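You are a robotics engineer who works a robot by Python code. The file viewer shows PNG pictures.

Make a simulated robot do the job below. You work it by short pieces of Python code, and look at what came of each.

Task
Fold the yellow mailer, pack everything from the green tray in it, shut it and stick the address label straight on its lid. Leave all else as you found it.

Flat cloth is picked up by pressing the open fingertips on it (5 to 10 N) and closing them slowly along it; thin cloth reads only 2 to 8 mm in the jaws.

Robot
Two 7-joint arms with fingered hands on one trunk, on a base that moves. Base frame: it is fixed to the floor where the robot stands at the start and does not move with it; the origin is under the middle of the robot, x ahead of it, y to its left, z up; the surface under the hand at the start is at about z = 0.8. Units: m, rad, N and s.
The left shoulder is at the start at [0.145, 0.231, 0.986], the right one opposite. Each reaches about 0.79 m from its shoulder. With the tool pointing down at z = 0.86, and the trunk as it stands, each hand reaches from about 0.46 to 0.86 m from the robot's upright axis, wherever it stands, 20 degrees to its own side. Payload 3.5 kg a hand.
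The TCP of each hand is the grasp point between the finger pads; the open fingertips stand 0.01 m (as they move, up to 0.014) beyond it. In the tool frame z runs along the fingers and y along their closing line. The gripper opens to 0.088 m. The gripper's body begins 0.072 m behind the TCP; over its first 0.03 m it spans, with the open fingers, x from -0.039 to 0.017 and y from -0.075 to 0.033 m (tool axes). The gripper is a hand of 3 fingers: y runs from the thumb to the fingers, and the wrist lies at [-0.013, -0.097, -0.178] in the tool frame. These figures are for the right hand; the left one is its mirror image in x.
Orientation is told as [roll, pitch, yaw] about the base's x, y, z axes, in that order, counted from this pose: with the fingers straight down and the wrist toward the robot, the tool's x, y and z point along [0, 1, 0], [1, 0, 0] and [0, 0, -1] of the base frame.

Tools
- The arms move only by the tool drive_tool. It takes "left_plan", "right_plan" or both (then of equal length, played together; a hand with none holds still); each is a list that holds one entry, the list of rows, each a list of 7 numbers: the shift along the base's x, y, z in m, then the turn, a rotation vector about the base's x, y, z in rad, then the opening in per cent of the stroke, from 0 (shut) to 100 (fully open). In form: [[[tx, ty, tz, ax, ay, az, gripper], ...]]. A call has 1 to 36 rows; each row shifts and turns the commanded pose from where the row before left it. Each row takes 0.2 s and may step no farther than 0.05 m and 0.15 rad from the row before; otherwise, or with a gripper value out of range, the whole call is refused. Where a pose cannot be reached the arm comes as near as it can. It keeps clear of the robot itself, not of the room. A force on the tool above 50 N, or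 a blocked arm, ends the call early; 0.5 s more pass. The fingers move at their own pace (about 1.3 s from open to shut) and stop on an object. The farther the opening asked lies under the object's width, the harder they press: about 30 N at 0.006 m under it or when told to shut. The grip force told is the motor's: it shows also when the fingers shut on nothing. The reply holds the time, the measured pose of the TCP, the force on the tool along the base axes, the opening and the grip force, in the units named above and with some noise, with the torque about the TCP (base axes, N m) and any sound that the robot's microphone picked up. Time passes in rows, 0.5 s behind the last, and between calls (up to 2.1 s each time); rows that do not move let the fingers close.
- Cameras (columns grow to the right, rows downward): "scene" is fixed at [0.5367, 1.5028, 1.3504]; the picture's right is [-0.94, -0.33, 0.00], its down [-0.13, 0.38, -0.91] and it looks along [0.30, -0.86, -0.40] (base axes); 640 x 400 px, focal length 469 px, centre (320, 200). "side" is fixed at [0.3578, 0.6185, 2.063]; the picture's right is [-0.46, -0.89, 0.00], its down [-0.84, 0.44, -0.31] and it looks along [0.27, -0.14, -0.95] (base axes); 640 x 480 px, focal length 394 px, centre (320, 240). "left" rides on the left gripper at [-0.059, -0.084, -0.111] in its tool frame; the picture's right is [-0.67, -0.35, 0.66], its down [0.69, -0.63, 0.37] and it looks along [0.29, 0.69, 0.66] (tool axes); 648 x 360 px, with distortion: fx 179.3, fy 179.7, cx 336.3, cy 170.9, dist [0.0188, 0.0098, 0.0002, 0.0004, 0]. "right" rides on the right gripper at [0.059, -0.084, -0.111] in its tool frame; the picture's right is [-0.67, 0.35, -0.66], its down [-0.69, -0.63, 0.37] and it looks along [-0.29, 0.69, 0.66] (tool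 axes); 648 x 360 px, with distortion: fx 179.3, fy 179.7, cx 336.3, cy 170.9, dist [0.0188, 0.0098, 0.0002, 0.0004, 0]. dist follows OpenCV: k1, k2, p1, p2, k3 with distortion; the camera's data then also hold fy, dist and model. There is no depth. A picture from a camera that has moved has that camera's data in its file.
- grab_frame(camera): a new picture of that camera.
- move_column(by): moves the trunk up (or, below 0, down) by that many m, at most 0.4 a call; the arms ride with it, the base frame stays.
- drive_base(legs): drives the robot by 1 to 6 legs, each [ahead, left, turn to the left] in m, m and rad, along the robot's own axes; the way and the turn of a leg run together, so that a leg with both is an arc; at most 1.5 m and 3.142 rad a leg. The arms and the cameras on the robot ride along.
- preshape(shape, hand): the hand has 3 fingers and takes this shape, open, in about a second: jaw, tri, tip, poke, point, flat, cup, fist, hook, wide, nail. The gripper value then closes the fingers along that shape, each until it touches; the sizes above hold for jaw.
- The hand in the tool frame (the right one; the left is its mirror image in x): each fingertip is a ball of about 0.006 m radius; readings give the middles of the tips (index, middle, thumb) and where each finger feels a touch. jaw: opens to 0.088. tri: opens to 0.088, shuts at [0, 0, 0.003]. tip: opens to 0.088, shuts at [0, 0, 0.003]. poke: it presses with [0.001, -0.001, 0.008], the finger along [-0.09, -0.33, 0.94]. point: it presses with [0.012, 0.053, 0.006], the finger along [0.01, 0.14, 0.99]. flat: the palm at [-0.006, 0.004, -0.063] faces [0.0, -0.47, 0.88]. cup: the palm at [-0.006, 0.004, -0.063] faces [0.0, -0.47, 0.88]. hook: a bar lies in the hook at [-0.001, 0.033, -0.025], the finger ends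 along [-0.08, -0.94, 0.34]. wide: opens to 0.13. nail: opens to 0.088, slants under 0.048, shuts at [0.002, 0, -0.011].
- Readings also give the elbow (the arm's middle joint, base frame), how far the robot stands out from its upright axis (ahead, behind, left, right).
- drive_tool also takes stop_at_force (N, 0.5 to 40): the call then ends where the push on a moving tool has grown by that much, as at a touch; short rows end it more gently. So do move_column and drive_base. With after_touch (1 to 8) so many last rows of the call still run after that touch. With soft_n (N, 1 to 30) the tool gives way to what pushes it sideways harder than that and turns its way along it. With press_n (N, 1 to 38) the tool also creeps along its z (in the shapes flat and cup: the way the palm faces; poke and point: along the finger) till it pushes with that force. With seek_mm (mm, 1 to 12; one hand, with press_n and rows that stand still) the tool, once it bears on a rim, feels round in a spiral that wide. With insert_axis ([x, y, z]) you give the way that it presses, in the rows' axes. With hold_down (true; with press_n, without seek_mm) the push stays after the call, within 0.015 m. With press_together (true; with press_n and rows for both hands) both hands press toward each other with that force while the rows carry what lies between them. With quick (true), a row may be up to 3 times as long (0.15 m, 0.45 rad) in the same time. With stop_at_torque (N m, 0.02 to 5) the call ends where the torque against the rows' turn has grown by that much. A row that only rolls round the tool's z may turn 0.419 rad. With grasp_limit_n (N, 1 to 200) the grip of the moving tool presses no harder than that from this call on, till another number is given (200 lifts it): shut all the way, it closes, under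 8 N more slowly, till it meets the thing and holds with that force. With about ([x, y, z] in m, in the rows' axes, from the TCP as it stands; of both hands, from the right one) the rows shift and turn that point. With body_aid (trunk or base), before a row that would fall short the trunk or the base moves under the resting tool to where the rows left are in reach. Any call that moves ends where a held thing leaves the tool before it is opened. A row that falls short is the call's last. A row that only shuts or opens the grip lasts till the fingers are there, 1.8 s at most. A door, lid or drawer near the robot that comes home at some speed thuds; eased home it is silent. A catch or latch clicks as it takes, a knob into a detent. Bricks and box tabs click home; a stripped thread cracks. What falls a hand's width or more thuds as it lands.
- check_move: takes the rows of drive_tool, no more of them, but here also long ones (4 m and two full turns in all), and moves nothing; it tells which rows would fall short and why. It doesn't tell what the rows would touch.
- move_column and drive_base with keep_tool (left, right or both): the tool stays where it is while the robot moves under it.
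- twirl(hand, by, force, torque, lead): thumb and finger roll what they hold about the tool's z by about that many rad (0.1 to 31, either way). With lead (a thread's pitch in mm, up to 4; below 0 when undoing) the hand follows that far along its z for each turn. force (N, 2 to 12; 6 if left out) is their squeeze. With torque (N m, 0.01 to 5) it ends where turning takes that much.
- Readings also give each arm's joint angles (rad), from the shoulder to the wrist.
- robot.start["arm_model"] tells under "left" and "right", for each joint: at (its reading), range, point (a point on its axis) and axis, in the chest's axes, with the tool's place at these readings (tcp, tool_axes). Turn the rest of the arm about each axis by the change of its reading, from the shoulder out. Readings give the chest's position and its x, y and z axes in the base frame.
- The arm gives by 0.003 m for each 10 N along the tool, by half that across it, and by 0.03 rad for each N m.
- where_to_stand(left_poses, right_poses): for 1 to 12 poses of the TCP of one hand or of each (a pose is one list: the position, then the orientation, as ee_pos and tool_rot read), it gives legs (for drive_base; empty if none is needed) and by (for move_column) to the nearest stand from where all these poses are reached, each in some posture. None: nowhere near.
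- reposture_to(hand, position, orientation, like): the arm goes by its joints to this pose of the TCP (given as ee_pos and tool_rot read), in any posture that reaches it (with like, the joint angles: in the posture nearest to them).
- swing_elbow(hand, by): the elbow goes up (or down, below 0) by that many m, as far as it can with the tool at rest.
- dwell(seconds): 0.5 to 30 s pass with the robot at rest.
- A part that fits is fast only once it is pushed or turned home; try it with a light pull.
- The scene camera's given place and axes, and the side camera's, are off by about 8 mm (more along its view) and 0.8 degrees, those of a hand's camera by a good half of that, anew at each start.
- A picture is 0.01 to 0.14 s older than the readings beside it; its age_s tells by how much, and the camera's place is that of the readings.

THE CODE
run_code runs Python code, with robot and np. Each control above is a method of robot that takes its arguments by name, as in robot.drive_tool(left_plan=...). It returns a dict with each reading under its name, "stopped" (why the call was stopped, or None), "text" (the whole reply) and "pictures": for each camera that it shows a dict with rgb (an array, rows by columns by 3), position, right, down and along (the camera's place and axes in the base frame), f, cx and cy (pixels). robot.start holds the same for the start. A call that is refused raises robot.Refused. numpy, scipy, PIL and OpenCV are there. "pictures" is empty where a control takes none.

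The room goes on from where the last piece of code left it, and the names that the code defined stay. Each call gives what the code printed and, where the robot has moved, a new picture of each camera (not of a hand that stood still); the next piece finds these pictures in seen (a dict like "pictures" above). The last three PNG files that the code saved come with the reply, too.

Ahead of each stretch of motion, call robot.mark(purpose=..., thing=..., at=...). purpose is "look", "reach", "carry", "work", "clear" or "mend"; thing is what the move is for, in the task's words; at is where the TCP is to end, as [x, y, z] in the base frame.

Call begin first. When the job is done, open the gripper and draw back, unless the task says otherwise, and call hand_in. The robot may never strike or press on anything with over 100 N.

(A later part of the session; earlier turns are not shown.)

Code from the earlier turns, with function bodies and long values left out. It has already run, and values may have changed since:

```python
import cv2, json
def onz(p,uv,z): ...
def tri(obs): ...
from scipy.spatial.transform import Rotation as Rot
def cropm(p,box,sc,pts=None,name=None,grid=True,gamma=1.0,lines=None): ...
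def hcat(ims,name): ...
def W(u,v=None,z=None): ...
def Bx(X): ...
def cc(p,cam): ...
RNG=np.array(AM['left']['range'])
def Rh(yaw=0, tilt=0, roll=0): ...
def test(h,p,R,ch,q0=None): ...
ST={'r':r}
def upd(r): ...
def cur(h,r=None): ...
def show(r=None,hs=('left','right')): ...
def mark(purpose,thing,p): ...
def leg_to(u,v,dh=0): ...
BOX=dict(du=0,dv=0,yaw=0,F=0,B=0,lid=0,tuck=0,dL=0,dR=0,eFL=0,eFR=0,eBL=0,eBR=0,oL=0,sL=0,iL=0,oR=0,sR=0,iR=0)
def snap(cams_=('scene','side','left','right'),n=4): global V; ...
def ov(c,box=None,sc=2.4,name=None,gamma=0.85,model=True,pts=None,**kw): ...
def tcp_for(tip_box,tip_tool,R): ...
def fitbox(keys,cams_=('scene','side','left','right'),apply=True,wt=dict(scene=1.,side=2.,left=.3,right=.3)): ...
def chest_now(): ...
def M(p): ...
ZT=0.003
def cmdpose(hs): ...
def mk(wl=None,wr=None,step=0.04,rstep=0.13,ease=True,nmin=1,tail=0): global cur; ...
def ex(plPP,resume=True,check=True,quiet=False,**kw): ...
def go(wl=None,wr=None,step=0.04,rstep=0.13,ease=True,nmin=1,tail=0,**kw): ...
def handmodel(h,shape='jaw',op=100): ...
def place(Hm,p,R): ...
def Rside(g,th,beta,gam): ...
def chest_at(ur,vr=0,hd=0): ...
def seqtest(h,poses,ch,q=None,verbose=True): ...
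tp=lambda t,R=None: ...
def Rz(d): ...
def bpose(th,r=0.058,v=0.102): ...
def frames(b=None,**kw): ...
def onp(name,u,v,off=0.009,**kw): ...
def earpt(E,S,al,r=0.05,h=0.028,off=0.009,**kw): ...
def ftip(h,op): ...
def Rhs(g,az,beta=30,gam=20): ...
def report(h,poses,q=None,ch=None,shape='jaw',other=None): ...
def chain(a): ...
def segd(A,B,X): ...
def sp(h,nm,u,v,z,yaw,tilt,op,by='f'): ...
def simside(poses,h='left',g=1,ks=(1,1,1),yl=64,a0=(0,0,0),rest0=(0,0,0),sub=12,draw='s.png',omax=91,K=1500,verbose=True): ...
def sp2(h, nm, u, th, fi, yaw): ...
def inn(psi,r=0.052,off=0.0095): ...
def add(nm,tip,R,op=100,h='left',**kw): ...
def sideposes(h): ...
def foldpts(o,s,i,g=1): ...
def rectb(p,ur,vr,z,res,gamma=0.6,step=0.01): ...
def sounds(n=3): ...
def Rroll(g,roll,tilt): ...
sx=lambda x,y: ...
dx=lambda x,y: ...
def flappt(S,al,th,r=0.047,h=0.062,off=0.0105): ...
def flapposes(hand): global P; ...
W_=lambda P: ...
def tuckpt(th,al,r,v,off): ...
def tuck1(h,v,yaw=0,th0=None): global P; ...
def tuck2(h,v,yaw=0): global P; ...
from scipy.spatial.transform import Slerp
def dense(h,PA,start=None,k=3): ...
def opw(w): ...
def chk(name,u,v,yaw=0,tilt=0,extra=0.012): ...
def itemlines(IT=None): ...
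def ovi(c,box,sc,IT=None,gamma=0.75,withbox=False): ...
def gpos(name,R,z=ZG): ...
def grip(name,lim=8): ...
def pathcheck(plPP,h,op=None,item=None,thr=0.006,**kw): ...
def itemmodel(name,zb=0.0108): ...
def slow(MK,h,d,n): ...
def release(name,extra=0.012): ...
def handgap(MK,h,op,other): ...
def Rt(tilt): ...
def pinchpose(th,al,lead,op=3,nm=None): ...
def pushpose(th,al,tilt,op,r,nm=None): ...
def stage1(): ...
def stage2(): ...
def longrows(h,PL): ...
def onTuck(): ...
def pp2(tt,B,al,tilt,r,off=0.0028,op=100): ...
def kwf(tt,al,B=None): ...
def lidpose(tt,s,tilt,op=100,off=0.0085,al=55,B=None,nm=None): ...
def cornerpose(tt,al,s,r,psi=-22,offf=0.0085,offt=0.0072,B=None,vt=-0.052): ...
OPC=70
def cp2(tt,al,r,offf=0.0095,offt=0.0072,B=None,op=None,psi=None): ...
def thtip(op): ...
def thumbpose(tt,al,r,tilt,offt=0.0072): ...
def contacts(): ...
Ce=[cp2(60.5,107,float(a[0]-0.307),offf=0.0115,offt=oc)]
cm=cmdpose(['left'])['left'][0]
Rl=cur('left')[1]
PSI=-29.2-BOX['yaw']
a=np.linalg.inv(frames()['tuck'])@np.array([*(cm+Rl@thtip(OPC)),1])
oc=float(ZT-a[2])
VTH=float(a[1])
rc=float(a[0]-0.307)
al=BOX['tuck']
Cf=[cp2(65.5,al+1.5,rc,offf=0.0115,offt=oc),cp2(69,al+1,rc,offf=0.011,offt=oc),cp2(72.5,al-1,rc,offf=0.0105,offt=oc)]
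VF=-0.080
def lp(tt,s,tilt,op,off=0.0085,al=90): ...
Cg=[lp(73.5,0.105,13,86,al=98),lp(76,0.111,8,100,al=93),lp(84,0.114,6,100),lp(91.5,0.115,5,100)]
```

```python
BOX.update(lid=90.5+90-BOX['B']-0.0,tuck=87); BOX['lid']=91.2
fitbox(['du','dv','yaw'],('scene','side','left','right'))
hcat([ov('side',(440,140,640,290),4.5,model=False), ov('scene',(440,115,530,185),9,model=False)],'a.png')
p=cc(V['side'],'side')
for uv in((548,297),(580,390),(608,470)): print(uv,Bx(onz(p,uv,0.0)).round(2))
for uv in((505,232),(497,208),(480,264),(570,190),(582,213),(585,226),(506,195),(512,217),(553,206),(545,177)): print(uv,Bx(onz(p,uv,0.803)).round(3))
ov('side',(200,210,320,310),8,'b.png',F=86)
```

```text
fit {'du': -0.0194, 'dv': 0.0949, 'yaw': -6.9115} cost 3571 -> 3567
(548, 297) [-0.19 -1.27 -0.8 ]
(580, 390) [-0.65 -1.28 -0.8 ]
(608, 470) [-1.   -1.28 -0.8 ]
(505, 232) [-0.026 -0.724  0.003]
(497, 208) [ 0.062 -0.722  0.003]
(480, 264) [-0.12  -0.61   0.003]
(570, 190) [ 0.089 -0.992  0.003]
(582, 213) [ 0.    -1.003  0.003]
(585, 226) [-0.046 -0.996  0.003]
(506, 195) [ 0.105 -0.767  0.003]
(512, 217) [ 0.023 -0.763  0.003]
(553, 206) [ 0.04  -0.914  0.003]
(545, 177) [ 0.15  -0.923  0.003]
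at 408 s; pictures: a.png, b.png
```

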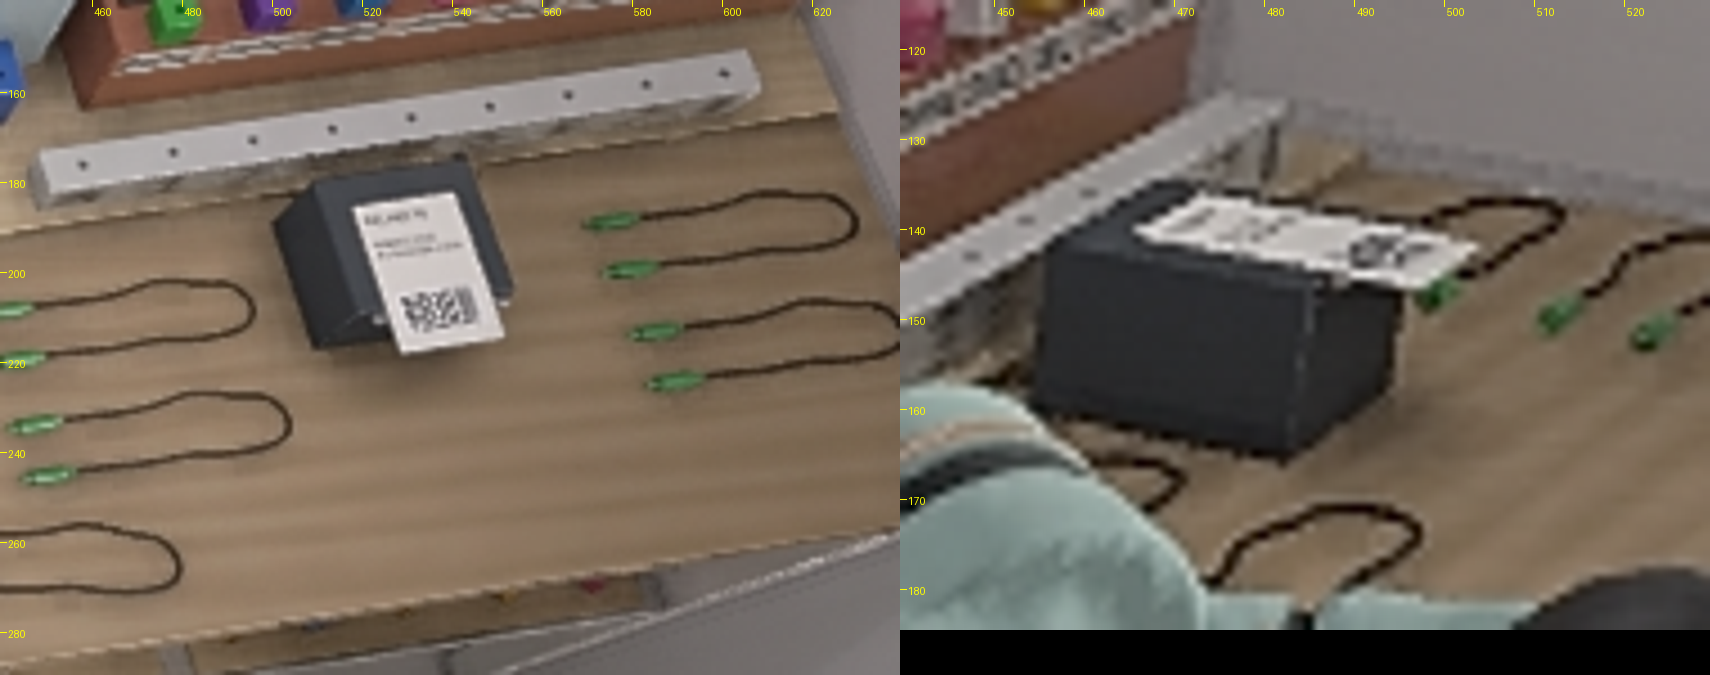

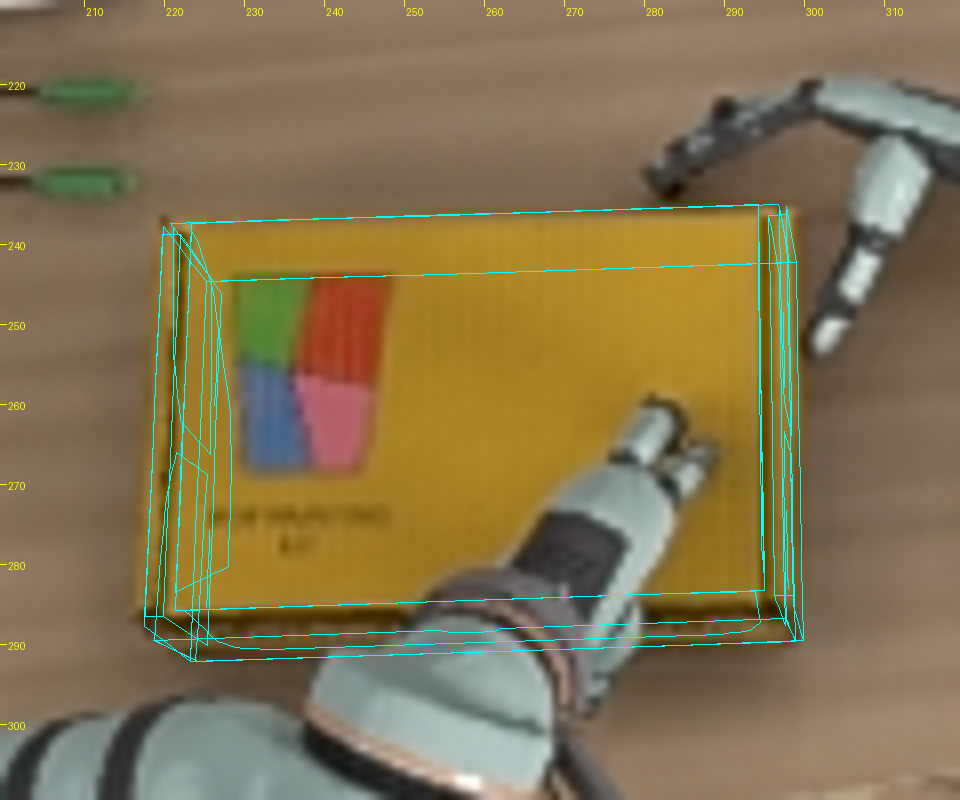

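```python
BOX['yaw']=-7.6
qr=ST['r']['right_joint angles']; ql=ST['r']['left_joint angles']
def ikrep(h,p,R,ch,q):
    q,e,pts=test(h,p,R,ch,np.array(q)); m=np.minimum(q-RNG[:,0],RNG[:,1]-q)
    print('  ',h,'e',round(e,3),q.round(2),'sh',pts[1].round(2),'elb',pts[3].round(2),'wr',pts[5].round(2),'m',m.min().round(2)); return q
for ub,vb,hd in((-0.58,-0.45,0),(-0.62,-0.45,0),(-0.62,-0.38,0),(-0.62,-0.33,-8),(-0.66,-0.40,0)):
    ch=chest_at(ub,vb,hd); print('pick',ub,vb,hd)
    q=ikrep('right',np.array([-0.06,-0.812,0.09]),Rh(0,62),ch,[1.0,0.45,-0.9,2.0,0.3,-1.5,1.5]); ikrep('right',np.array([0.0,-0.812,0.072]),Rh(0,62),ch,q)
for ub,vb,hd in((-0.58,0.12,0),(-0.62,0.12,0),(-0.62,0.20,0),(-0.62,0.20,-5),(-0.58,0.22,-8)):
    ch=chest_at(ub,vb,hd); print('place',ub,vb,hd)
    ikrep('right',M((-0.047,-0.02,0.095)),Rz(BOX['yaw'])@Rh(0,62),ch,q)
    ikrep('left',M((0.03,0.0,0.088)),Rz(BOX['yaw'])@Rh(-65,15),ch,[1.16,0.89,-0.74,1.54,2.12,-1.63,-0.29])
```

```text
pick -0.58 -0.45 0
   right e 0.0 [ 0.17  1.26 -0.44  2.13 -0.79 -0.91  2.31] sh [-0.51 -0.7   0.28] elb [-0.49 -0.98  0.17] wr [-0.26 -0.82  0.09] m 0.38
   right e 0.0 [ 0.38  1.14 -0.55  1.9  -0.84 -0.8   2.29] sh [-0.51 -0.7   0.28] elb [-0.45 -0.96  0.14] wr [-0.2  -0.82  0.07] m 0.61
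pick -0.62 -0.45 0
   right e 0.0 [ 0.29  1.17 -0.45  2.01 -0.78 -0.8   2.22] sh [-0.55 -0.7   0.28] elb [-0.51 -0.97  0.14] wr [-0.26 -0.82  0.09] m 0.51
   right e 0.0 [ 0.48  1.05 -0.54  1.76 -0.87 -0.69  2.24] sh [-0.54 -0.7   0.28] elb [-0.46 -0.94  0.12] wr [-0.2  -0.82  0.07] m 0.75
pick -0.62 -0.38 0
   right e 0.0 [ 0.16  1.17 -0.24  1.87 -1.05 -0.56  2.42] sh [-0.55 -0.63  0.28] elb [-0.53 -0.9   0.15] wr [-0.26 -0.82  0.09] m 0.58
   right e 0.0 [ 0.39  1.06 -0.36  1.62 -1.19 -0.48  2.48] sh [-0.55 -0.63  0.28] elb [-0.48 -0.88  0.12] wr [-0.2  -0.82  0.07] m 0.52
pick -0.62 -0.33 -8
   right e 0.0 [ 0.35  0.76  0.    1.65 -1.25  0.04  1.99] sh [-0.58 -0.59  0.28] elb [-0.55 -0.79  0.06] wr [-0.26 -0.82  0.09] m 0.86
   right e 0.0 [ 0.55  0.52  0.14  1.37 -1.34  0.28  1.7 ] sh [-0.58 -0.59  0.28] elb [-0.48 -0.74  0.04] wr [-0.2  -0.82  0.07] m 0.92
pick -0.66 -0.4 0
   right e 0.0 [ 0.32  1.07 -0.31  1.78 -0.97 -0.51  2.25] sh [-0.59 -0.65  0.28] elb [-0.54 -0.91  0.12] wr [-0.26 -0.82  0.09] m 0.73
   right e 0.0 [ 0.52  0.94 -0.37  1.51 -1.2  -0.4   2.36] sh [-0.58 -0.65  0.28] elb [-0.48 -0.88  0.1 ] wr [-0.2  -0.82  0.07] m 0.64
place -0.58 0.12 0
   right e 0.0 [ 0.6   0.21 -0.94  1.98 -0.71 -1.56  1.64] sh [-0.5  -0.13  0.28] elb [-0.38 -0.16  0.  ] wr [-0.27  0.1   0.09] m 0.53
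   left e 0.0 [ 1.19  0.62 -0.69  1.5   1.72 -1.19 -0.06] sh [-0.47  0.35  0.28] elb [-0.21  0.43  0.16] wr [-0.02  0.23  0.23] m 1.01
place -0.62 0.12 0
   right e 0.0 [ 0.69  0.21 -0.89  1.87 -0.67 -1.5   1.67] sh [-0.54 -0.13  0.28] elb [-0.39 -0.15  0.01] wr [-0.27  0.1   0.09] m 0.61
   left e 0.0 [ 1.26  0.55 -0.66  1.27  1.79 -1.22 -0.21] sh [-0.51  0.35  0.28] elb [-0.23  0.41  0.17] wr [-0.02  0.23  0.23] m 0.95
place -0.62 0.2 0
   right e 0.0 [ 0.6   0.43 -0.8   2.04 -0.61 -1.41  1.66] sh [-0.54 -0.05  0.28] elb [-0.41 -0.14  0.02] wr [-0.27  0.1   0.09] m 0.48
   left e 0.0 [ 1.37  0.36 -0.71  1.11  1.68 -1.15 -0.18] sh [-0.51  0.43  0.29] elb [-0.22  0.42  0.18] wr [-0.02  0.23  0.23] m 0.76
place -0.62 0.2 -5
   right e 0.0 [ 0.67  0.36 -0.85  1.96 -0.62 -1.36  1.66] sh [-0.56 -0.05  0.28] elb [-0.42 -0.14  0.02] wr [-0.27  0.1   0.09] m 0.56
   left e 0.0 [ 1.29  0.5  -0.69  1.26  1.66 -1.15 -0.09] sh [-0.49  0.42  0.29] elb [-0.21  0.44  0.18] wr [-0.02  0.23  0.23] m 0.9
place -0.58 0.22 -8
   right e 0.0 [ 0.6   0.4  -0.89  2.07 -0.63 -1.36  1.63] sh [-0.54 -0.04  0.28] elb [-0.42 -0.14  0.01] wr [-0.27  0.1   0.09] m 0.44
   left e 0.0 [ 1.22  0.59 -0.73  1.51  1.54 -1.12  0.14] sh [-0.44  0.43  0.28] elb [-0.16  0.47  0.17] wr [-0.02  0.23  0.23] m 1.0
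at 408 s; pictures: none, as the robot has not moved
```

```python
pl_,Rl_=cur('left'); pr,Rr=cur('right'); Rlab=Rh(0,62); sl=Slerp([0,1],Rot.from_matrix([Rr,Rlab]))
wl=[(pl_+[0,0,0.018],Rl_,100),(np.array([-0.085,0.085,0.135]),Rh(-42,6),80),(np.array([-0.070,0.200,0.160]),Rh(-58,6),55)]
wr=[(pr+[0.004,-0.045,0.012],Rr,100),(np.array([0.020,-0.150,0.105]),sl(0.35).as_matrix(),80),(np.array([-0.025,-0.279,0.115]),Rlab,45)]
MK=mk(wl,wr,step=0.035); pathcheck(MK,'right',thr=0.012); pathcheck(MK,'left',thr=0.008)
print(robot.check_move(left_plan=[MK[0]['left']],right_plan=[MK[0]['right']])['text'][:500])
q=qr
for p,R,g in MK[1]['right']: q=ikrep('right',p,R,chest_now(),q)
```

```text
0 [ 0.072 -0.121  0.059] 
1 [ 0.077 -0.148  0.067] 
2 [ 0.079 -0.168  0.075] 
3 [ 0.079 -0.185  0.084] 
4 [ 0.077 -0.2    0.092] 
5 [ 0.075 -0.214  0.098] 
6 [ 0.073 -0.228  0.103] 
7 [ 0.071 -0.242  0.106] 
8 [ 0.069 -0.255  0.107] 
9 [ 0.067 -0.269  0.109] 
10 [ 0.065 -0.282  0.11 ] 
11 [ 0.063 -0.295  0.111] 
12 [ 0.061 -0.308  0.112] 
13 [ 0.058 -0.32   0.113] 
14 [ 0.055 -0.332  0.114] 
15 [ 0.052 -0.344  0.114] 
16 [ 0.049 -0.355  0.115] 
17 [ 0.046 -0.366  0.115] 
18 [ 0.044 -0.371  0.115] 
0 [-0.065 -0.066  0.089] {'middle-lid': 7}
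1 [-0.065 -0.066  0.101] 
2 [-0.065 -0.063  0.109] 
3 [-0.065 -0.056  0.116] 
4 [-0.064 -0.047  0.122] 
5 [-0.064 -0.036  0.128] 
6 [-0.064 -0.025  0.132] 
7 [-0.064 -0.016  0.136] 
8 [-0.064 -0.006  0.14 ] 
9 [-0.064  0.003  0.143] 
10 [-0.063  0.013  0.146] 
11 [-0.063  0.023  0.149] 
12 [-0.063  0.034  0.152] 
13 [-0.064  0.044  0.154] 
14 [-0.064  0.056  0.156] 
15 [-0.064  0.067  0.158] 
16 [-0.064  0.079  0.159] 
17 [-0.064  0.091  0.16 ] 
18 [-0.064  0.097  0.16 ] 
every row is in reach
left fingertips at the last pose, as now bent (base frame): [[0.719, 0.71, 0.963], [0.733, 0.713, 0.962], [0.701, 0.808, 0.954]]
right fingertips at the last pose, as now bent (base frame): [[0.629, 0.289, 0.957], [0.626, 0.275, 0.958], [0.583, 0.299, 0.87]]
   right e 0.0 [ 1.05  0.52 -0.34  0.88  2.4  -1.63  0.58] sh [-0.47 -0.15  0.28] elb [-0.24 -0.25  0.12] wr [ 0.05 -0.23  0.11] m 0.46
   right e 0.0 [ 1.06  0.57 -0.32  0.87  2.44 -1.68  0.59] sh [-0.47 -0.15  0.28] elb [-0.24 -0.27  0.13] wr [ 0.05 -0.26  0.12] m 0.42
   right e 0.0 [ 0.99  0.64 -0.3   1.03  2.36 -1.58  0.58] sh [-0.48 -0.15  0.28] elb [-0.26 -0.29  0.13] wr [ 0.03 -0.27  0.14] m 0.5
   right e 0.0 [ 0.92  0.7  -0.27  1.18  2.27 -1.48  0.58] sh [-0.48 -0.15  0.28] elb [-0.27 -0.31  0.12] wr [ 0.01 -0.29  0.16] m 0.59
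   right e 0.0 [ 0.86  0.76 -0.24  1.32  2.18 -1.39  0.58] sh [-0.48 -0.15  0.28] elb [-0.29 -0.33  0.12] wr [-0.01 -0.29  0.17] m 0.69
   right e 0.0 [ 0.8   0.8  -0.2   1.45  2.07 -1.3   0.58] sh [-0.48 -0.15  0.28] elb [-0.31 -0.35  0.12] wr [-0.03 -0.3   0.19] m 0.79
   right e 0.0 [ 0.73  0.84 -0.17  1.56  1.97 -1.21  0.58] sh [-0.48 -0.15  0.28] elb [-0.33 -0.36  0.12] wr [-0.05 -0.3   0.2 ] m 0.9
   right e 0.0 [ 0.67  0.87 -0.13  1.65  1.85 -1.13  0.58] sh [-0.48 -0.15  0.28] elb [-0.34 -0.37  0.11] wr [-0.08 -0.31  0.2 ] m 0.86
   right e 0.0 [ 0.6   0.88 -0.09  1.74  1.73 -1.06  0.57] sh [-0.48 -0.15  0.28] elb [-0.36 -0.37  0.11] wr [-0.1  -0.31  0.2 ] m 0.77
   right e 0.0 [ 0.53  0.89 -0.04  1.82  1.6  -0.99  0.58] sh [-0.48 -0.15  0.28] elb [-0.38 -0.38  0.1 ] wr [-0.12 -0.31  0.2 ] m 0.7
   right e 0.0 [ 0.47  0.88  0.    1.89  1.46 -0.93  0.58] sh [-0.48 -0.15  0.28] elb [-0.39 -0.38  0.1 ] wr [-0.13 -0.31  0.2 ] m 0.63
   right e 0.0 [ 0.4   0.86  0.05  1.95  1.32 -0.88  0.58] sh [-0.49 -0.15  0.28] elb [-0.41 -0.38  0.09] wr [-0.15 -0.31  0.19] m 0.56
   right e 0.0 [ 0.34  0.81  0.09  2.    1.17 -0.83  0.56] sh [-0.49 -0.15  0.28] elb [-0.43 -0.37  0.07] wr [-0.17 -0.31  0.18] m 0.51
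   right e 0.0 [ 0.29  0.76  0.13  2.05  1.03 -0.78  0.53] sh [-0.49 -0.15  0.28] elb [-0.44 -0.36  0.06] wr [-0.18 -0.3   0.17] m 0.46
   right e 0.0 [ 0.24  0.69  0.16  2.08  0.9  -0.72  0.48] sh [-0.49 -0.15  0.27] elb [-0.45 -0.35  0.04] wr [-0.2  -0.3   0.16] m 0.43
   right e 0.0 [ 0.2   0.62  0.19  2.11  0.78 -0.65  0.41] sh [-0.49 -0.15  0.27] elb [-0.47 -0.33  0.03] wr [-0.21 -0.3   0.15] m 0.41
   right e 0.0 [ 0.17  0.55  0.2   2.12  0.66 -0.56  0.34] sh [-0.49 -0.15  0.28] elb [-0.48 -0.32  0.02] wr [-0.22 -0.3   0.14] m 0.39
   right e 0.0 [ 0.14  0.48  0.22  2.12  0.54 -0.44  0.25] sh [-0.49 -0.15  0.28] elb [-0.49 -0.3   0.01] wr [-0.22 -0.29  0.12] m 0.39
   right e 0.0 [ 0.12  0.44  0.22  2.12  0.48 -0.37  0.21] sh [-0.49 -0.15  0.28] elb [-0.49 -0.29  0.  ] wr [-0.23 -0.29  0.11] m 0.4
at 412 s; pictures: scene, side
```

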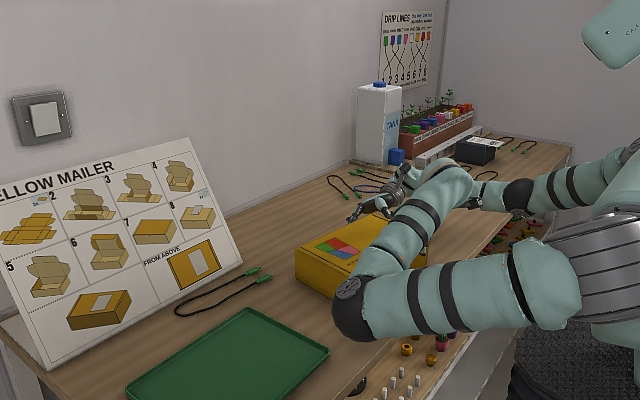

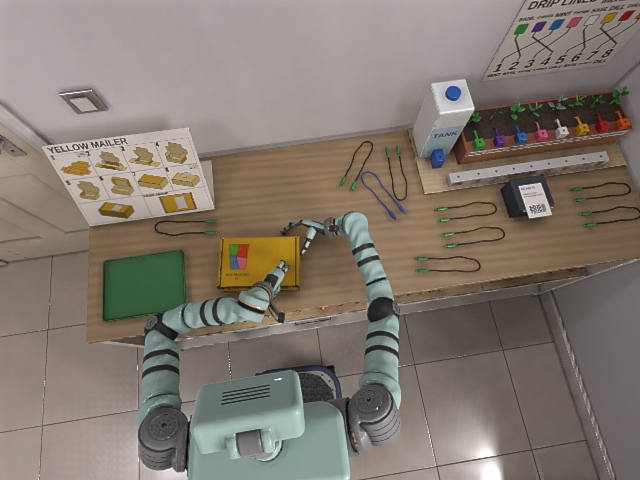

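```python
mark('clear','mailer',wr[-1][0])
r=ex(MK)
snap(n=4)
fitbox(['du','dv','yaw'],('scene','side'),apply=False)
hcat([ov('scene',(280,190,440,320),5,model=False,gamma=0.7), ov('side',(200,210,320,310),6.5,model=False)],'a.png')
hcat([ov('scene',(280,190,440,320),5,gamma=0.7,F=86), ov('side',(200,210,320,310),6.5,F=86)],'b.png')
```

```text
t 417.4 stopped: None | base [-0.5598  0.0935] -0.054 chest z 1.0853 [-0.166, 0.288]
  left jaw p [-0.0694  0.1997  0.1603] ytr [-57.9   6.   -0.2] F [ 0.   0.  -0.3] w 0.049 gf 0.1 elbow [-0.25  0.51  0.18] q [ 0.97  0.94 -0.32  2.12  1.84 -1.69  0.63]
     tips [[-0.0579, 0.1712, 0.1594], [-0.045, 0.1797, 0.1606], [-0.085, 0.225, 0.1543]]
  right jaw p [-0.0234 -0.2782  0.1133] ytr [ 0.  62.   0.1] F [-0.4 -0.4 -0.2] w 0.0397 gf 0.1 elbow [-0.49 -0.29  0.01] q [ 0.13  0.44  0.23  2.1   0.5  -0.37  0.18]
     tips [[-0.0082, -0.2732, 0.1345], [-0.0086, -0.2875, 0.1348], [-0.0339, -0.2791, 0.0892]]
  >> left joints allow a turn about the tool's z of: [1.396, -1.571]
  >> right joints allow a turn about the tool's z of: [0.524, -4.014]
fit {'du': -0.0195, 'dv': 0.0977, 'yaw': -7.9038} cost 1360 -> 1248
at 417 s; pictures: scene, right, left, side, a.png, b.png
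```

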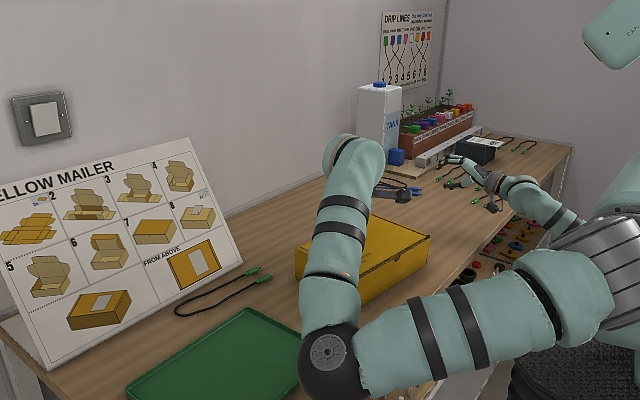

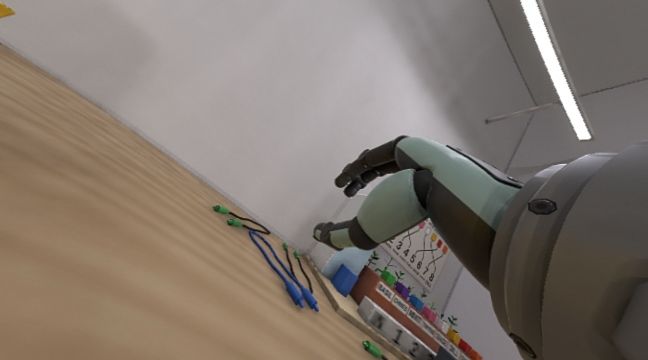

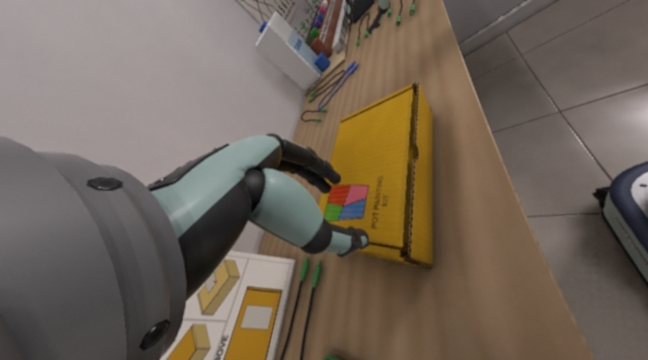

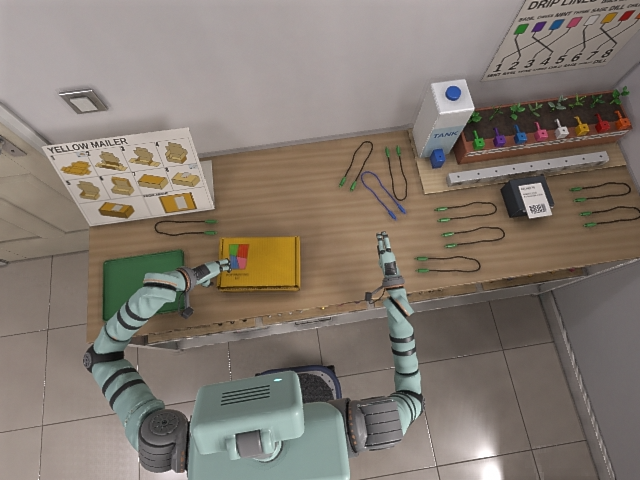

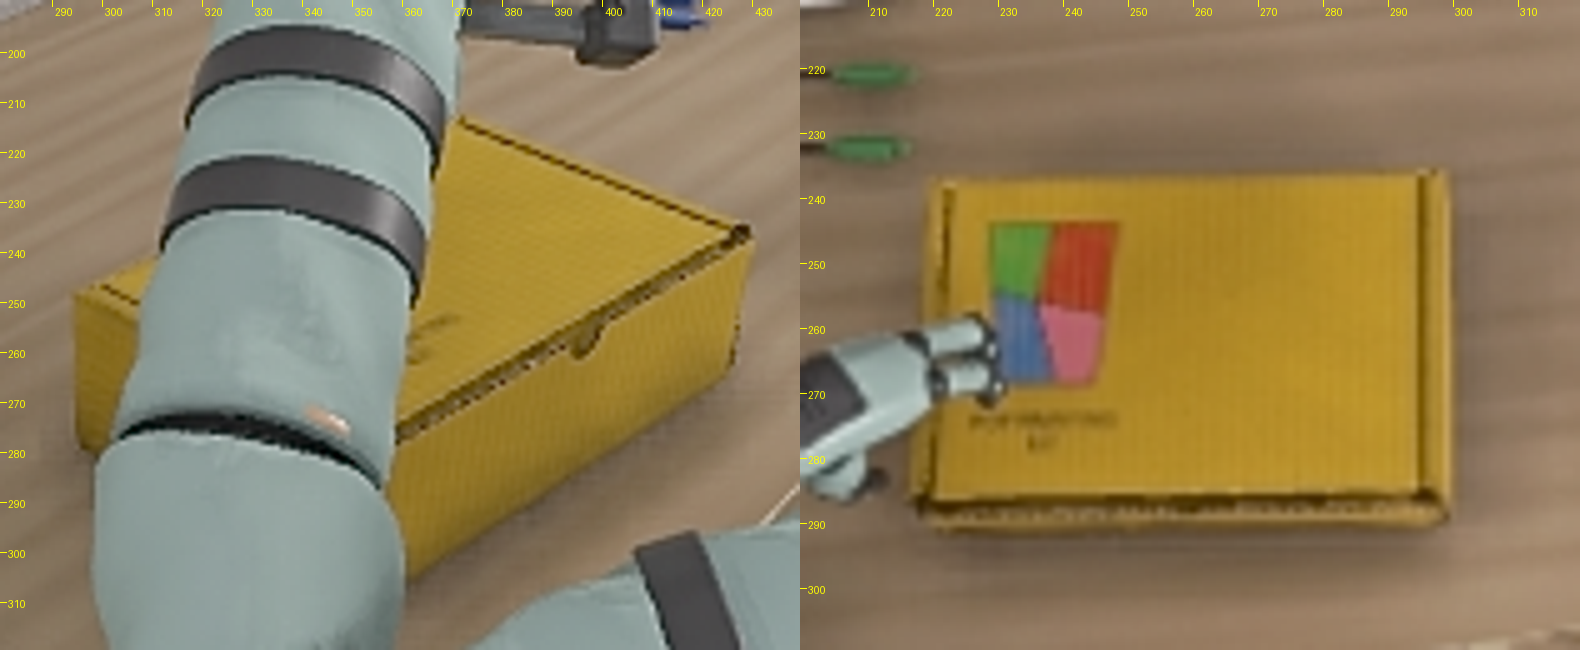

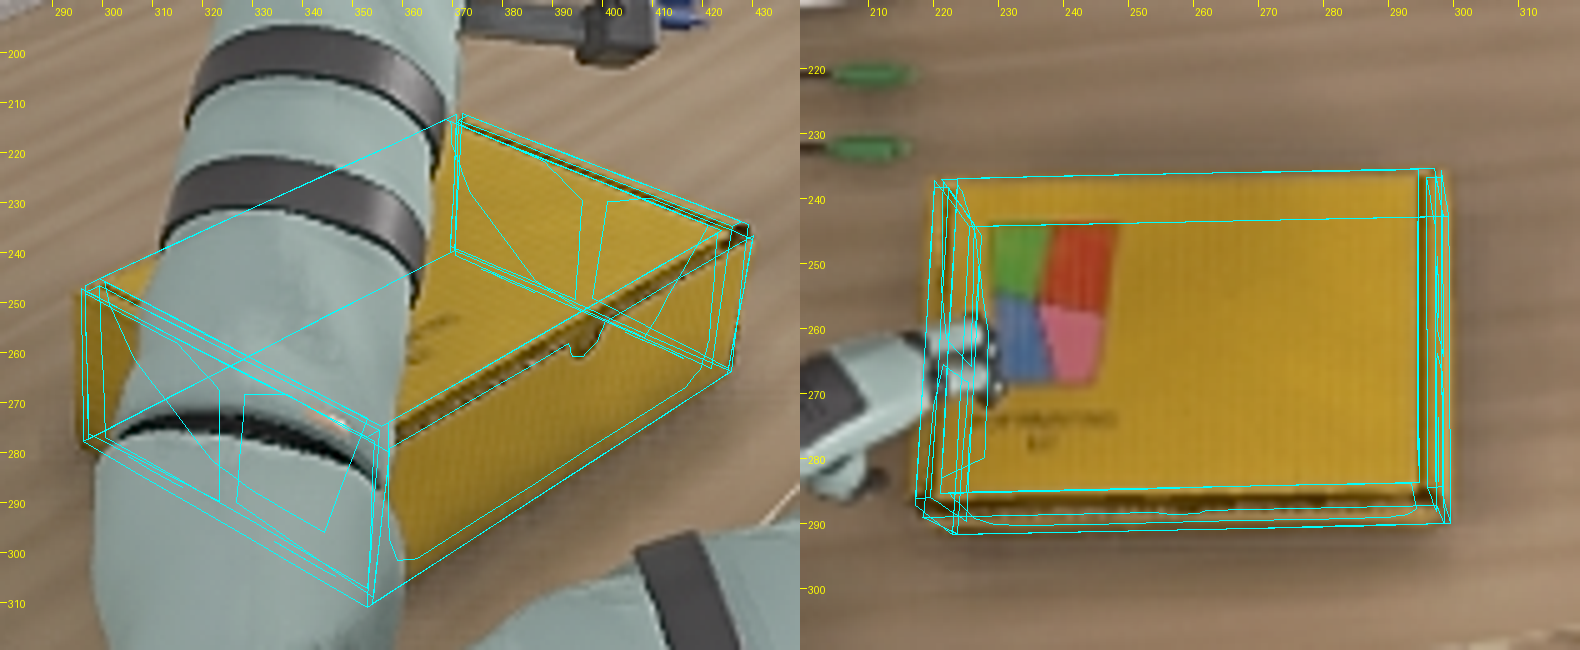

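```python
mark('reach','address label',(0.0,-0.812,0.072))
leg=leg_to(-0.62,-0.44,-0.054); print(leg)
r=upd(robot.drive_base(legs=[leg])); show()
snap(n=4)
LAB=np.array([(0.1006,-0.773,0.0737),(0.102,-0.850,0.0725),(-0.013,-0.851,0.0714),(-0.013,-0.774,0.0717),(0.1006,-0.773,0.0737)])
def ovl(c,box,sc,L=None,gamma=0.8):
    p=cc(V[c],c); return cropm(p,box,sc,None,None,gamma=gamma,lines=[W(LAB if L is None else L)])
ovl('right',(150,100,450,330),4.5).save('a.png')
hcat([ovl('side',(490,165,580,255),7), ovl('scene',(440,115,530,185),9)],'b.png')
```

```text
[-0.03134002943750525, -0.5359271112172632, 0.0]
t 420.6 stopped: None | base [-0.6199 -0.4361] -0.05 chest z 1.0836 [-0.166, 0.289]
  left jaw p [-0.1253 -0.3271  0.1589] ytr [-58.    5.6   0. ] F [-0.3  0.1  0.3] w 0.049 gf 0.1 elbow [-0.3  -0.01  0.18] q [ 0.98  0.94 -0.33  2.11  1.84 -1.7   0.64]
     tips [[-0.1139, -0.3557, 0.1578], [-0.1009, -0.3472, 0.159], [-0.1409, -0.3018, 0.1532]]
  right jaw p [-0.0825 -0.804   0.1133] ytr [-0.  62.   0.1] F [-0.4 -0.3  0. ] w 0.0397 gf 0.1 elbow [-0.55 -0.81  0.01] q [ 0.13  0.44  0.23  2.1   0.5  -0.37  0.18]
     tips [[-0.0673, -0.799, 0.1345], [-0.0677, -0.8133, 0.1348], [-0.093, -0.8049, 0.0892]]
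at 421 s; pictures: scene, right, left, side, a.png, b.png
```

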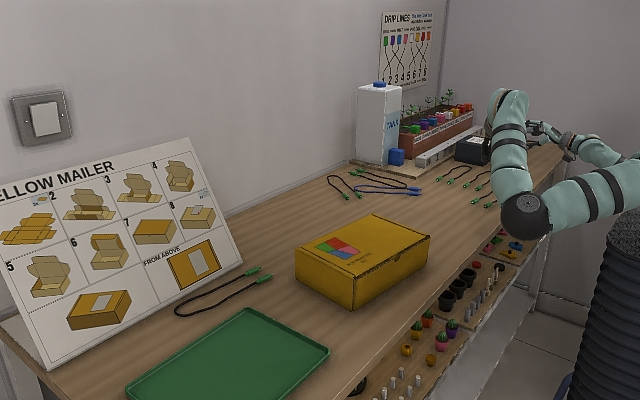

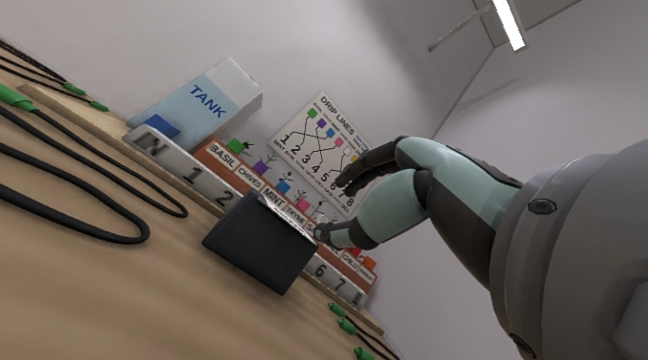

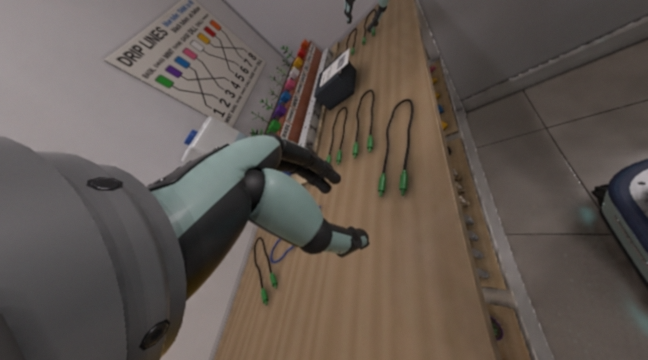

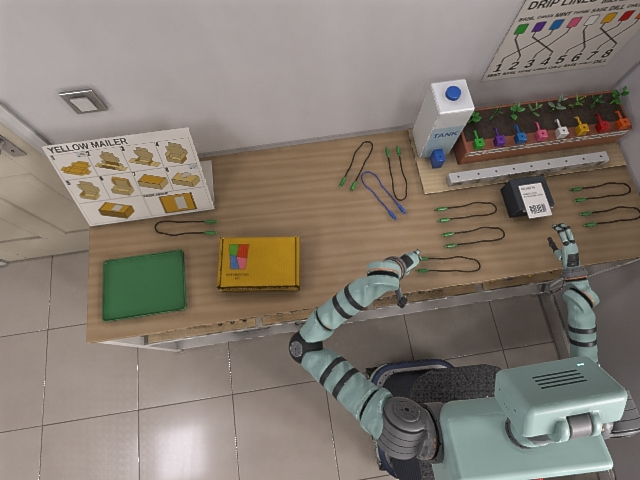

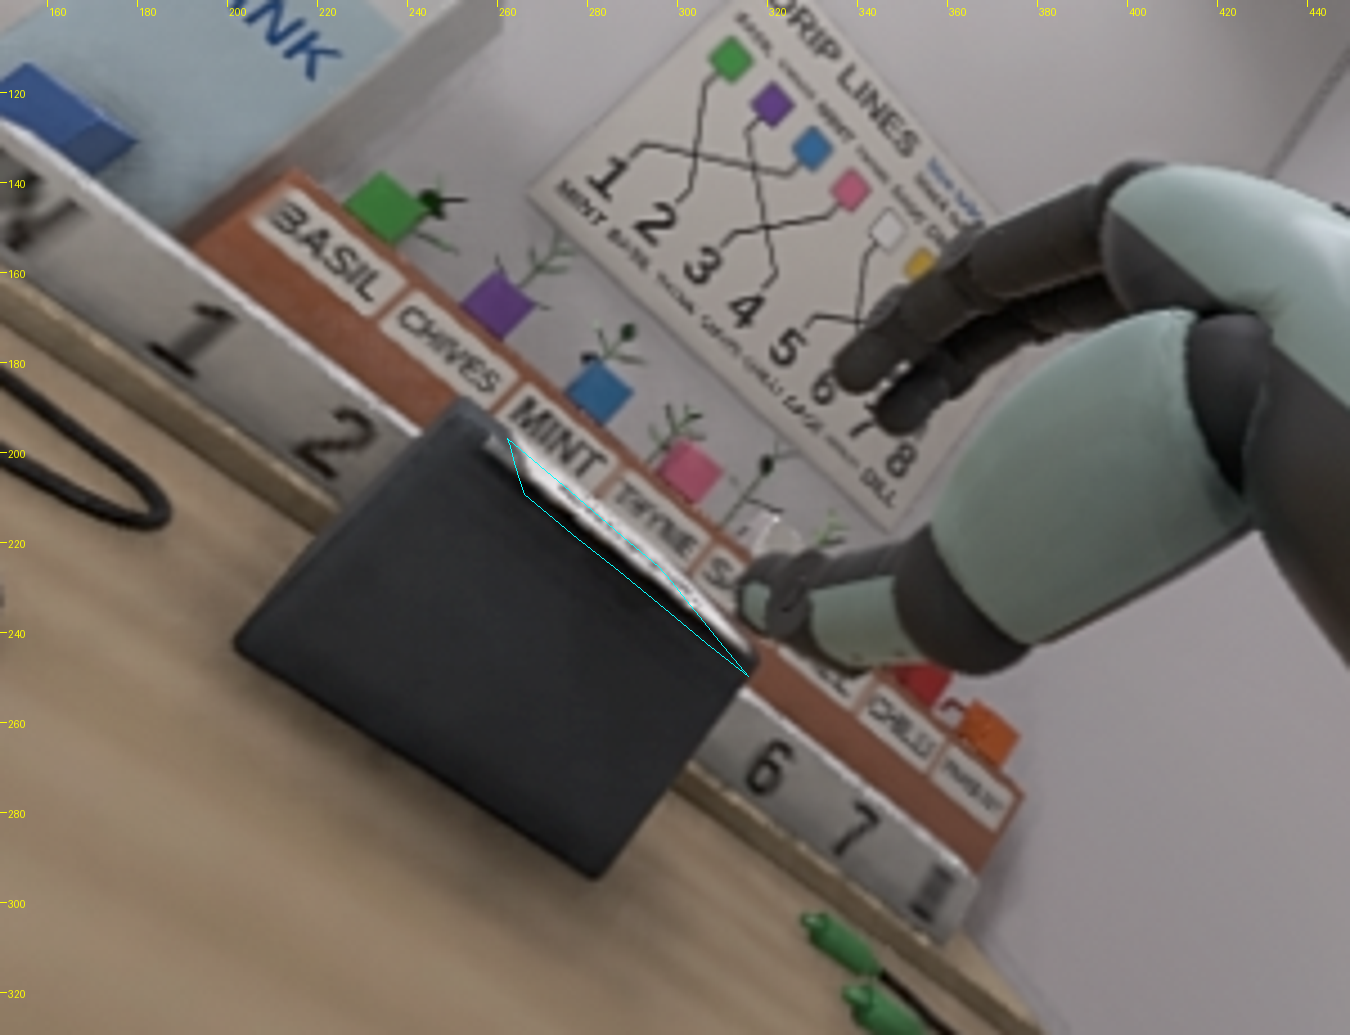

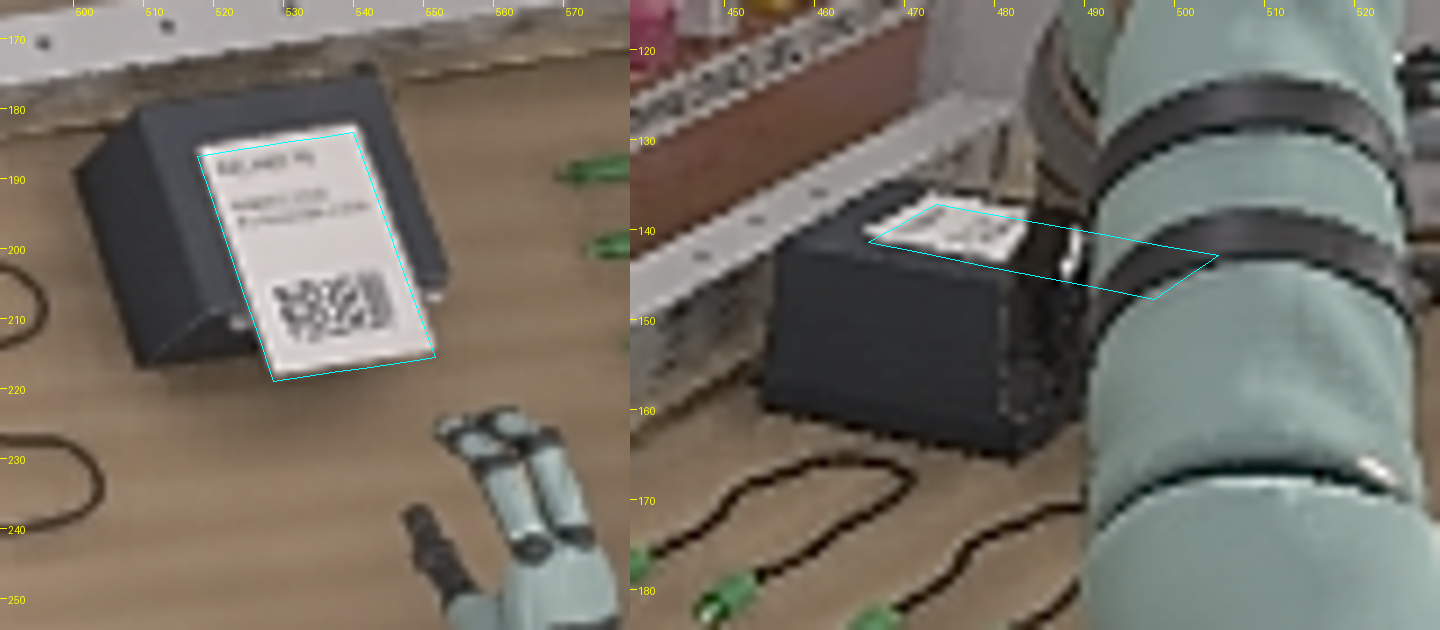

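```python
snap(n=6)
def fitlabel(L0,cams_,boxes,thr,free=('u','v','z','yaw','L','w','pitch')):
    c0=L0[:4].mean(0); x0=dict(u=c0[0],v=c0[1],z=c0[2],yaw=0.,L=0.114,w=0.078,pitch=0.,roll=0.)
    def corners(d):
        R=Rot.from_euler('xyz',[d['roll'],-d['pitch'],d['yaw']],degrees=True).as_matrix()
        return np.array([np.array([d['u'],d['v'],d['z']])+R@np.array([a*d['L']/2,b*d['w']/2,0]) for a,b in((1,1),(1,-1),(-1,-1),(-1,1),(1,1))])
    return x0,corners
hcat([ov('right',(250,185,330,255),11,model=False), ov('left',(310,40,365,100),12,model=False)],'a.png')
p=cc(V['side'],'side'); g=p['rgb'].astype(float).min(2); sub=cv2.resize(g[170:230,505:565].astype(np.float32),None,fx=8,fy=8,interpolation=cv2.INTER_CUBIC)
print(g[200,535],g[180,525],g[225,535]); 
m=(sub>150).astype(np.uint8); n_,lab,st,_=cv2.connectedComponentsWithStats(m); k=1+np.argmax(st[1:,4]); cnt=max(cv2.findContours((lab==k).astype(np.uint8),cv2.RETR_EXTERNAL,cv2.CHAIN_APPROX_NONE)[0],key=len)
ap=cv2.approxPolyDP(cv2.convexHull(cnt),14,True)[:,0]; print((ap+0.5)/8-0.5+[505,170])
```

```text
188.0 54.0 59.0
[[539.9375 182.4375]
 [551.3125 214.0625]
 [529.0625 217.6875]
 [518.1875 186.0625]]
at 421 s; pictures: a.png
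```

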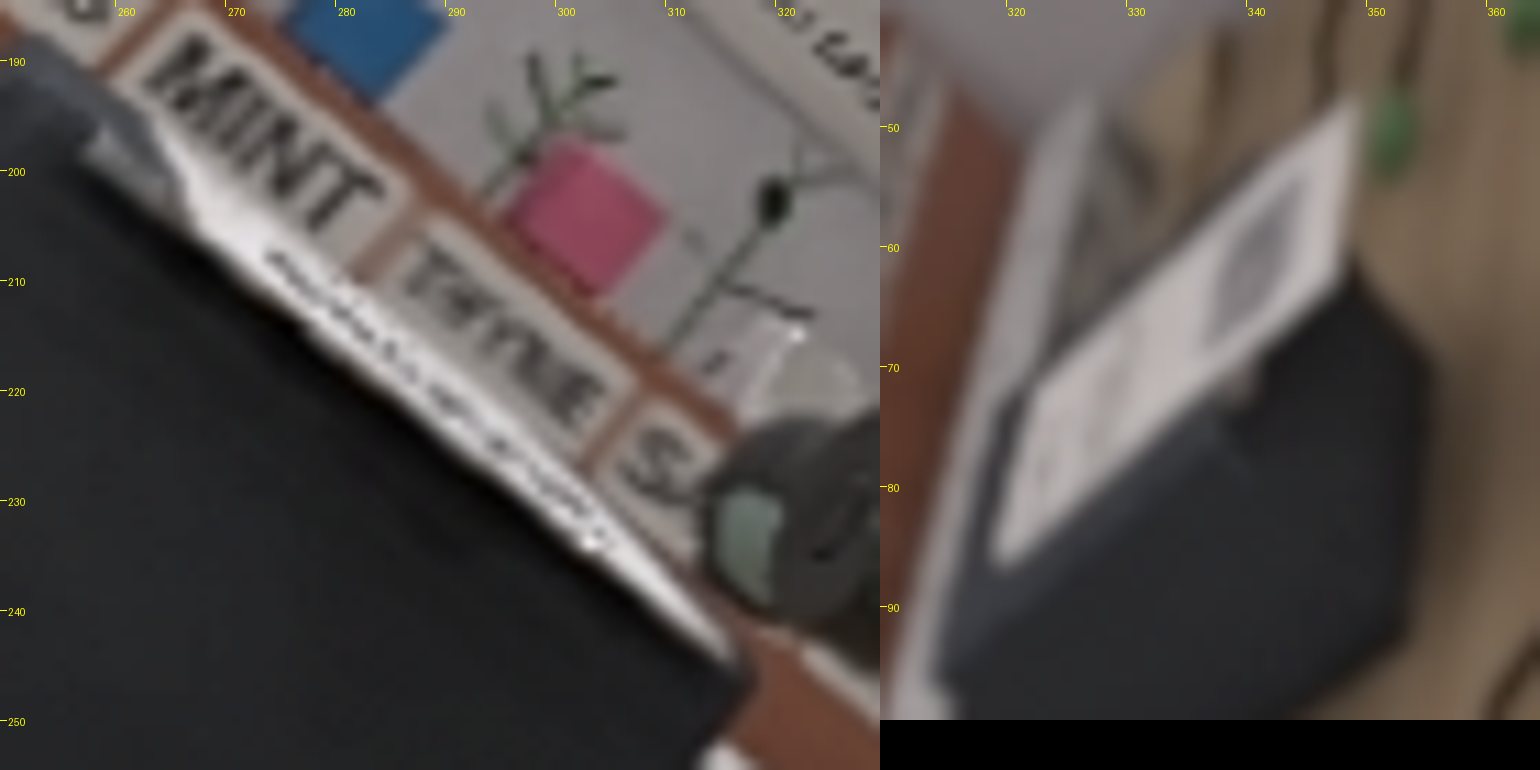

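```python
ps,pr_,pl2=cc(V['side'],'side'),cc(V['right'],'right'),cc(V['left'],'left')
OB={'BL':[(ps,(517.9,185.7)),(pl2,(318.9,87.2)),(pr_,(263.0,194.8))],'BR':[(ps,(540.1,182.2)),(pl2,(321.8,71.0))],
    'FR':[(ps,(551.7,214.4)),(pl2,(349.2,47.0)),(pr_,(316.3,245.3))],'FL':[(ps,(528.7,218.1)),(pl2,(348.0,63.0)),(pr_,(266.8,205.5))]}
for k,o in OB.items():
    X,e=tri([(p,np.array(uv)) for p,uv in o]); print(k,Bx(X).round(4),np.round(e,4))
    if len(o)==3:
        X,e=tri([(p,np.array(uv)) for p,uv in o[1:]]); print('   hands only',Bx(X).round(4),np.round(e,4))
for uv in ((201.5,242),(282,295),(250.5,188),(318,246)): 
    print(uv,Bx(onz(pr_,np.array(uv),0.8)).round(3))
print(Bx(onz(pr_,np.array((257,198.5)),0.873)).round(3), Bx(onz(ps,np.array((523.5,210.5)),0.873)).round(3))
```

```text
BL [ 0.1034 -0.772   0.0768] [0.0007 0.0005 0.0005]
   hands only [ 0.1032 -0.7715  0.0767] [0.0002 0.0002]
BR [ 0.1017 -0.8459  0.0818] [0.0008 0.0008]
FR [-0.0111 -0.8493  0.0759] [0.0006 0.0008 0.0005]
   hands only [-0.0121 -0.8485  0.076 ] [0.0004 0.0004]
FL [-0.0122 -0.7725  0.0746] [0.0014 0.0018 0.0009]
   hands only [-0.014  -0.7713  0.0746] [0.0008 0.0008]
(201.5, 242) [ 0.031 -0.753  0.   ]
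(282, 295) [ 0.029 -0.873  0.   ]
(250.5, 188) [ 1.557 -0.785  0.   ]
(318, 246) [ 1.243 -1.5    0.   ]
[ 0.01  -0.761  0.073] [ 0.017 -0.766  0.073]
at 421 s; pictures: none, as the robot has not moved
```

```python
LAB=np.array([(0.103,-0.772,0.0768),(0.103,-0.849,0.0772),(-0.0122,-0.849,0.0757),(-0.0128,-0.772,0.0749),(0.103,-0.772,0.0768)])
Rlab=Rh(0,66); pk=tcp_for((0.0015,-0.8105,0.0754),(-0.001,0,0.0025),Rlab); print(pk)
wr=[(np.array([-0.052,pk[1],0.083]),Rlab,42),(np.array([-0.028,pk[1],pk[2]+0.001]),Rlab,36),(pk,Rlab,32)]
MK=mk(None,wr,step=0.016,rstep=0.08)
H=place(handmodel('right','jaw',32),pk,Rlab)
for n,A in H.items():
    d=np.where(A[:,0]>-0.177,A[:,2],np.hypot(A[:,0]+0.177,np.maximum(A[:,2],0)))-A[:,3]; print(n,'table clearance',d.min().round(3))
ikrep('right',pk,Rlab,chest_now(),ST['r']['right_joint angles'])
mark('reach','address label',pk)
r=ex(MK)
snap(n=3)
ovl('right',(200,120,420,300),5).save('a.png')
hcat([ovl('side',(490,165,580,255),7), ovl('left',(300,20,400,110),7)],'b.png')
```

```text
[-0.0008 -0.8095  0.0764]
index table clearance 0.088
middle table clearance 0.087
thumb table clearance 0.052
palm table clearance 0.064
wrist table clearance 0.016
cam table clearance 0.022
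   right e 0.0 [ 0.33  0.45  0.12  1.71  0.42 -0.06  0.06] sh [-0.55 -0.68  0.27] elb [-0.48 -0.81  0.01] wr [-0.2  -0.82  0.06] m 0.8
t 423.0 stopped: None | base [-0.6199 -0.4357] -0.05 chest z 1.0848 [-0.166, 0.289]
  right jaw p [-0.0015 -0.8108  0.0745] ytr [-0.2 66.1 -0.1] F [ 0.2  0.7 -0.6] w 0.0273 gf 0.1 elbow [-0.49 -0.81  0.01] q [ 0.34  0.46  0.11  1.7   0.41 -0.05  0.06]
     tips [[0.0104, -0.8055, 0.0912], [0.01, -0.8199, 0.0915], [-0.0079, -0.8106, 0.0543]]
  >> right joints allow a turn about the tool's z of: [0.524, -4.363]
at 423 s; pictures: scene, right, side, a.png, b.png
```

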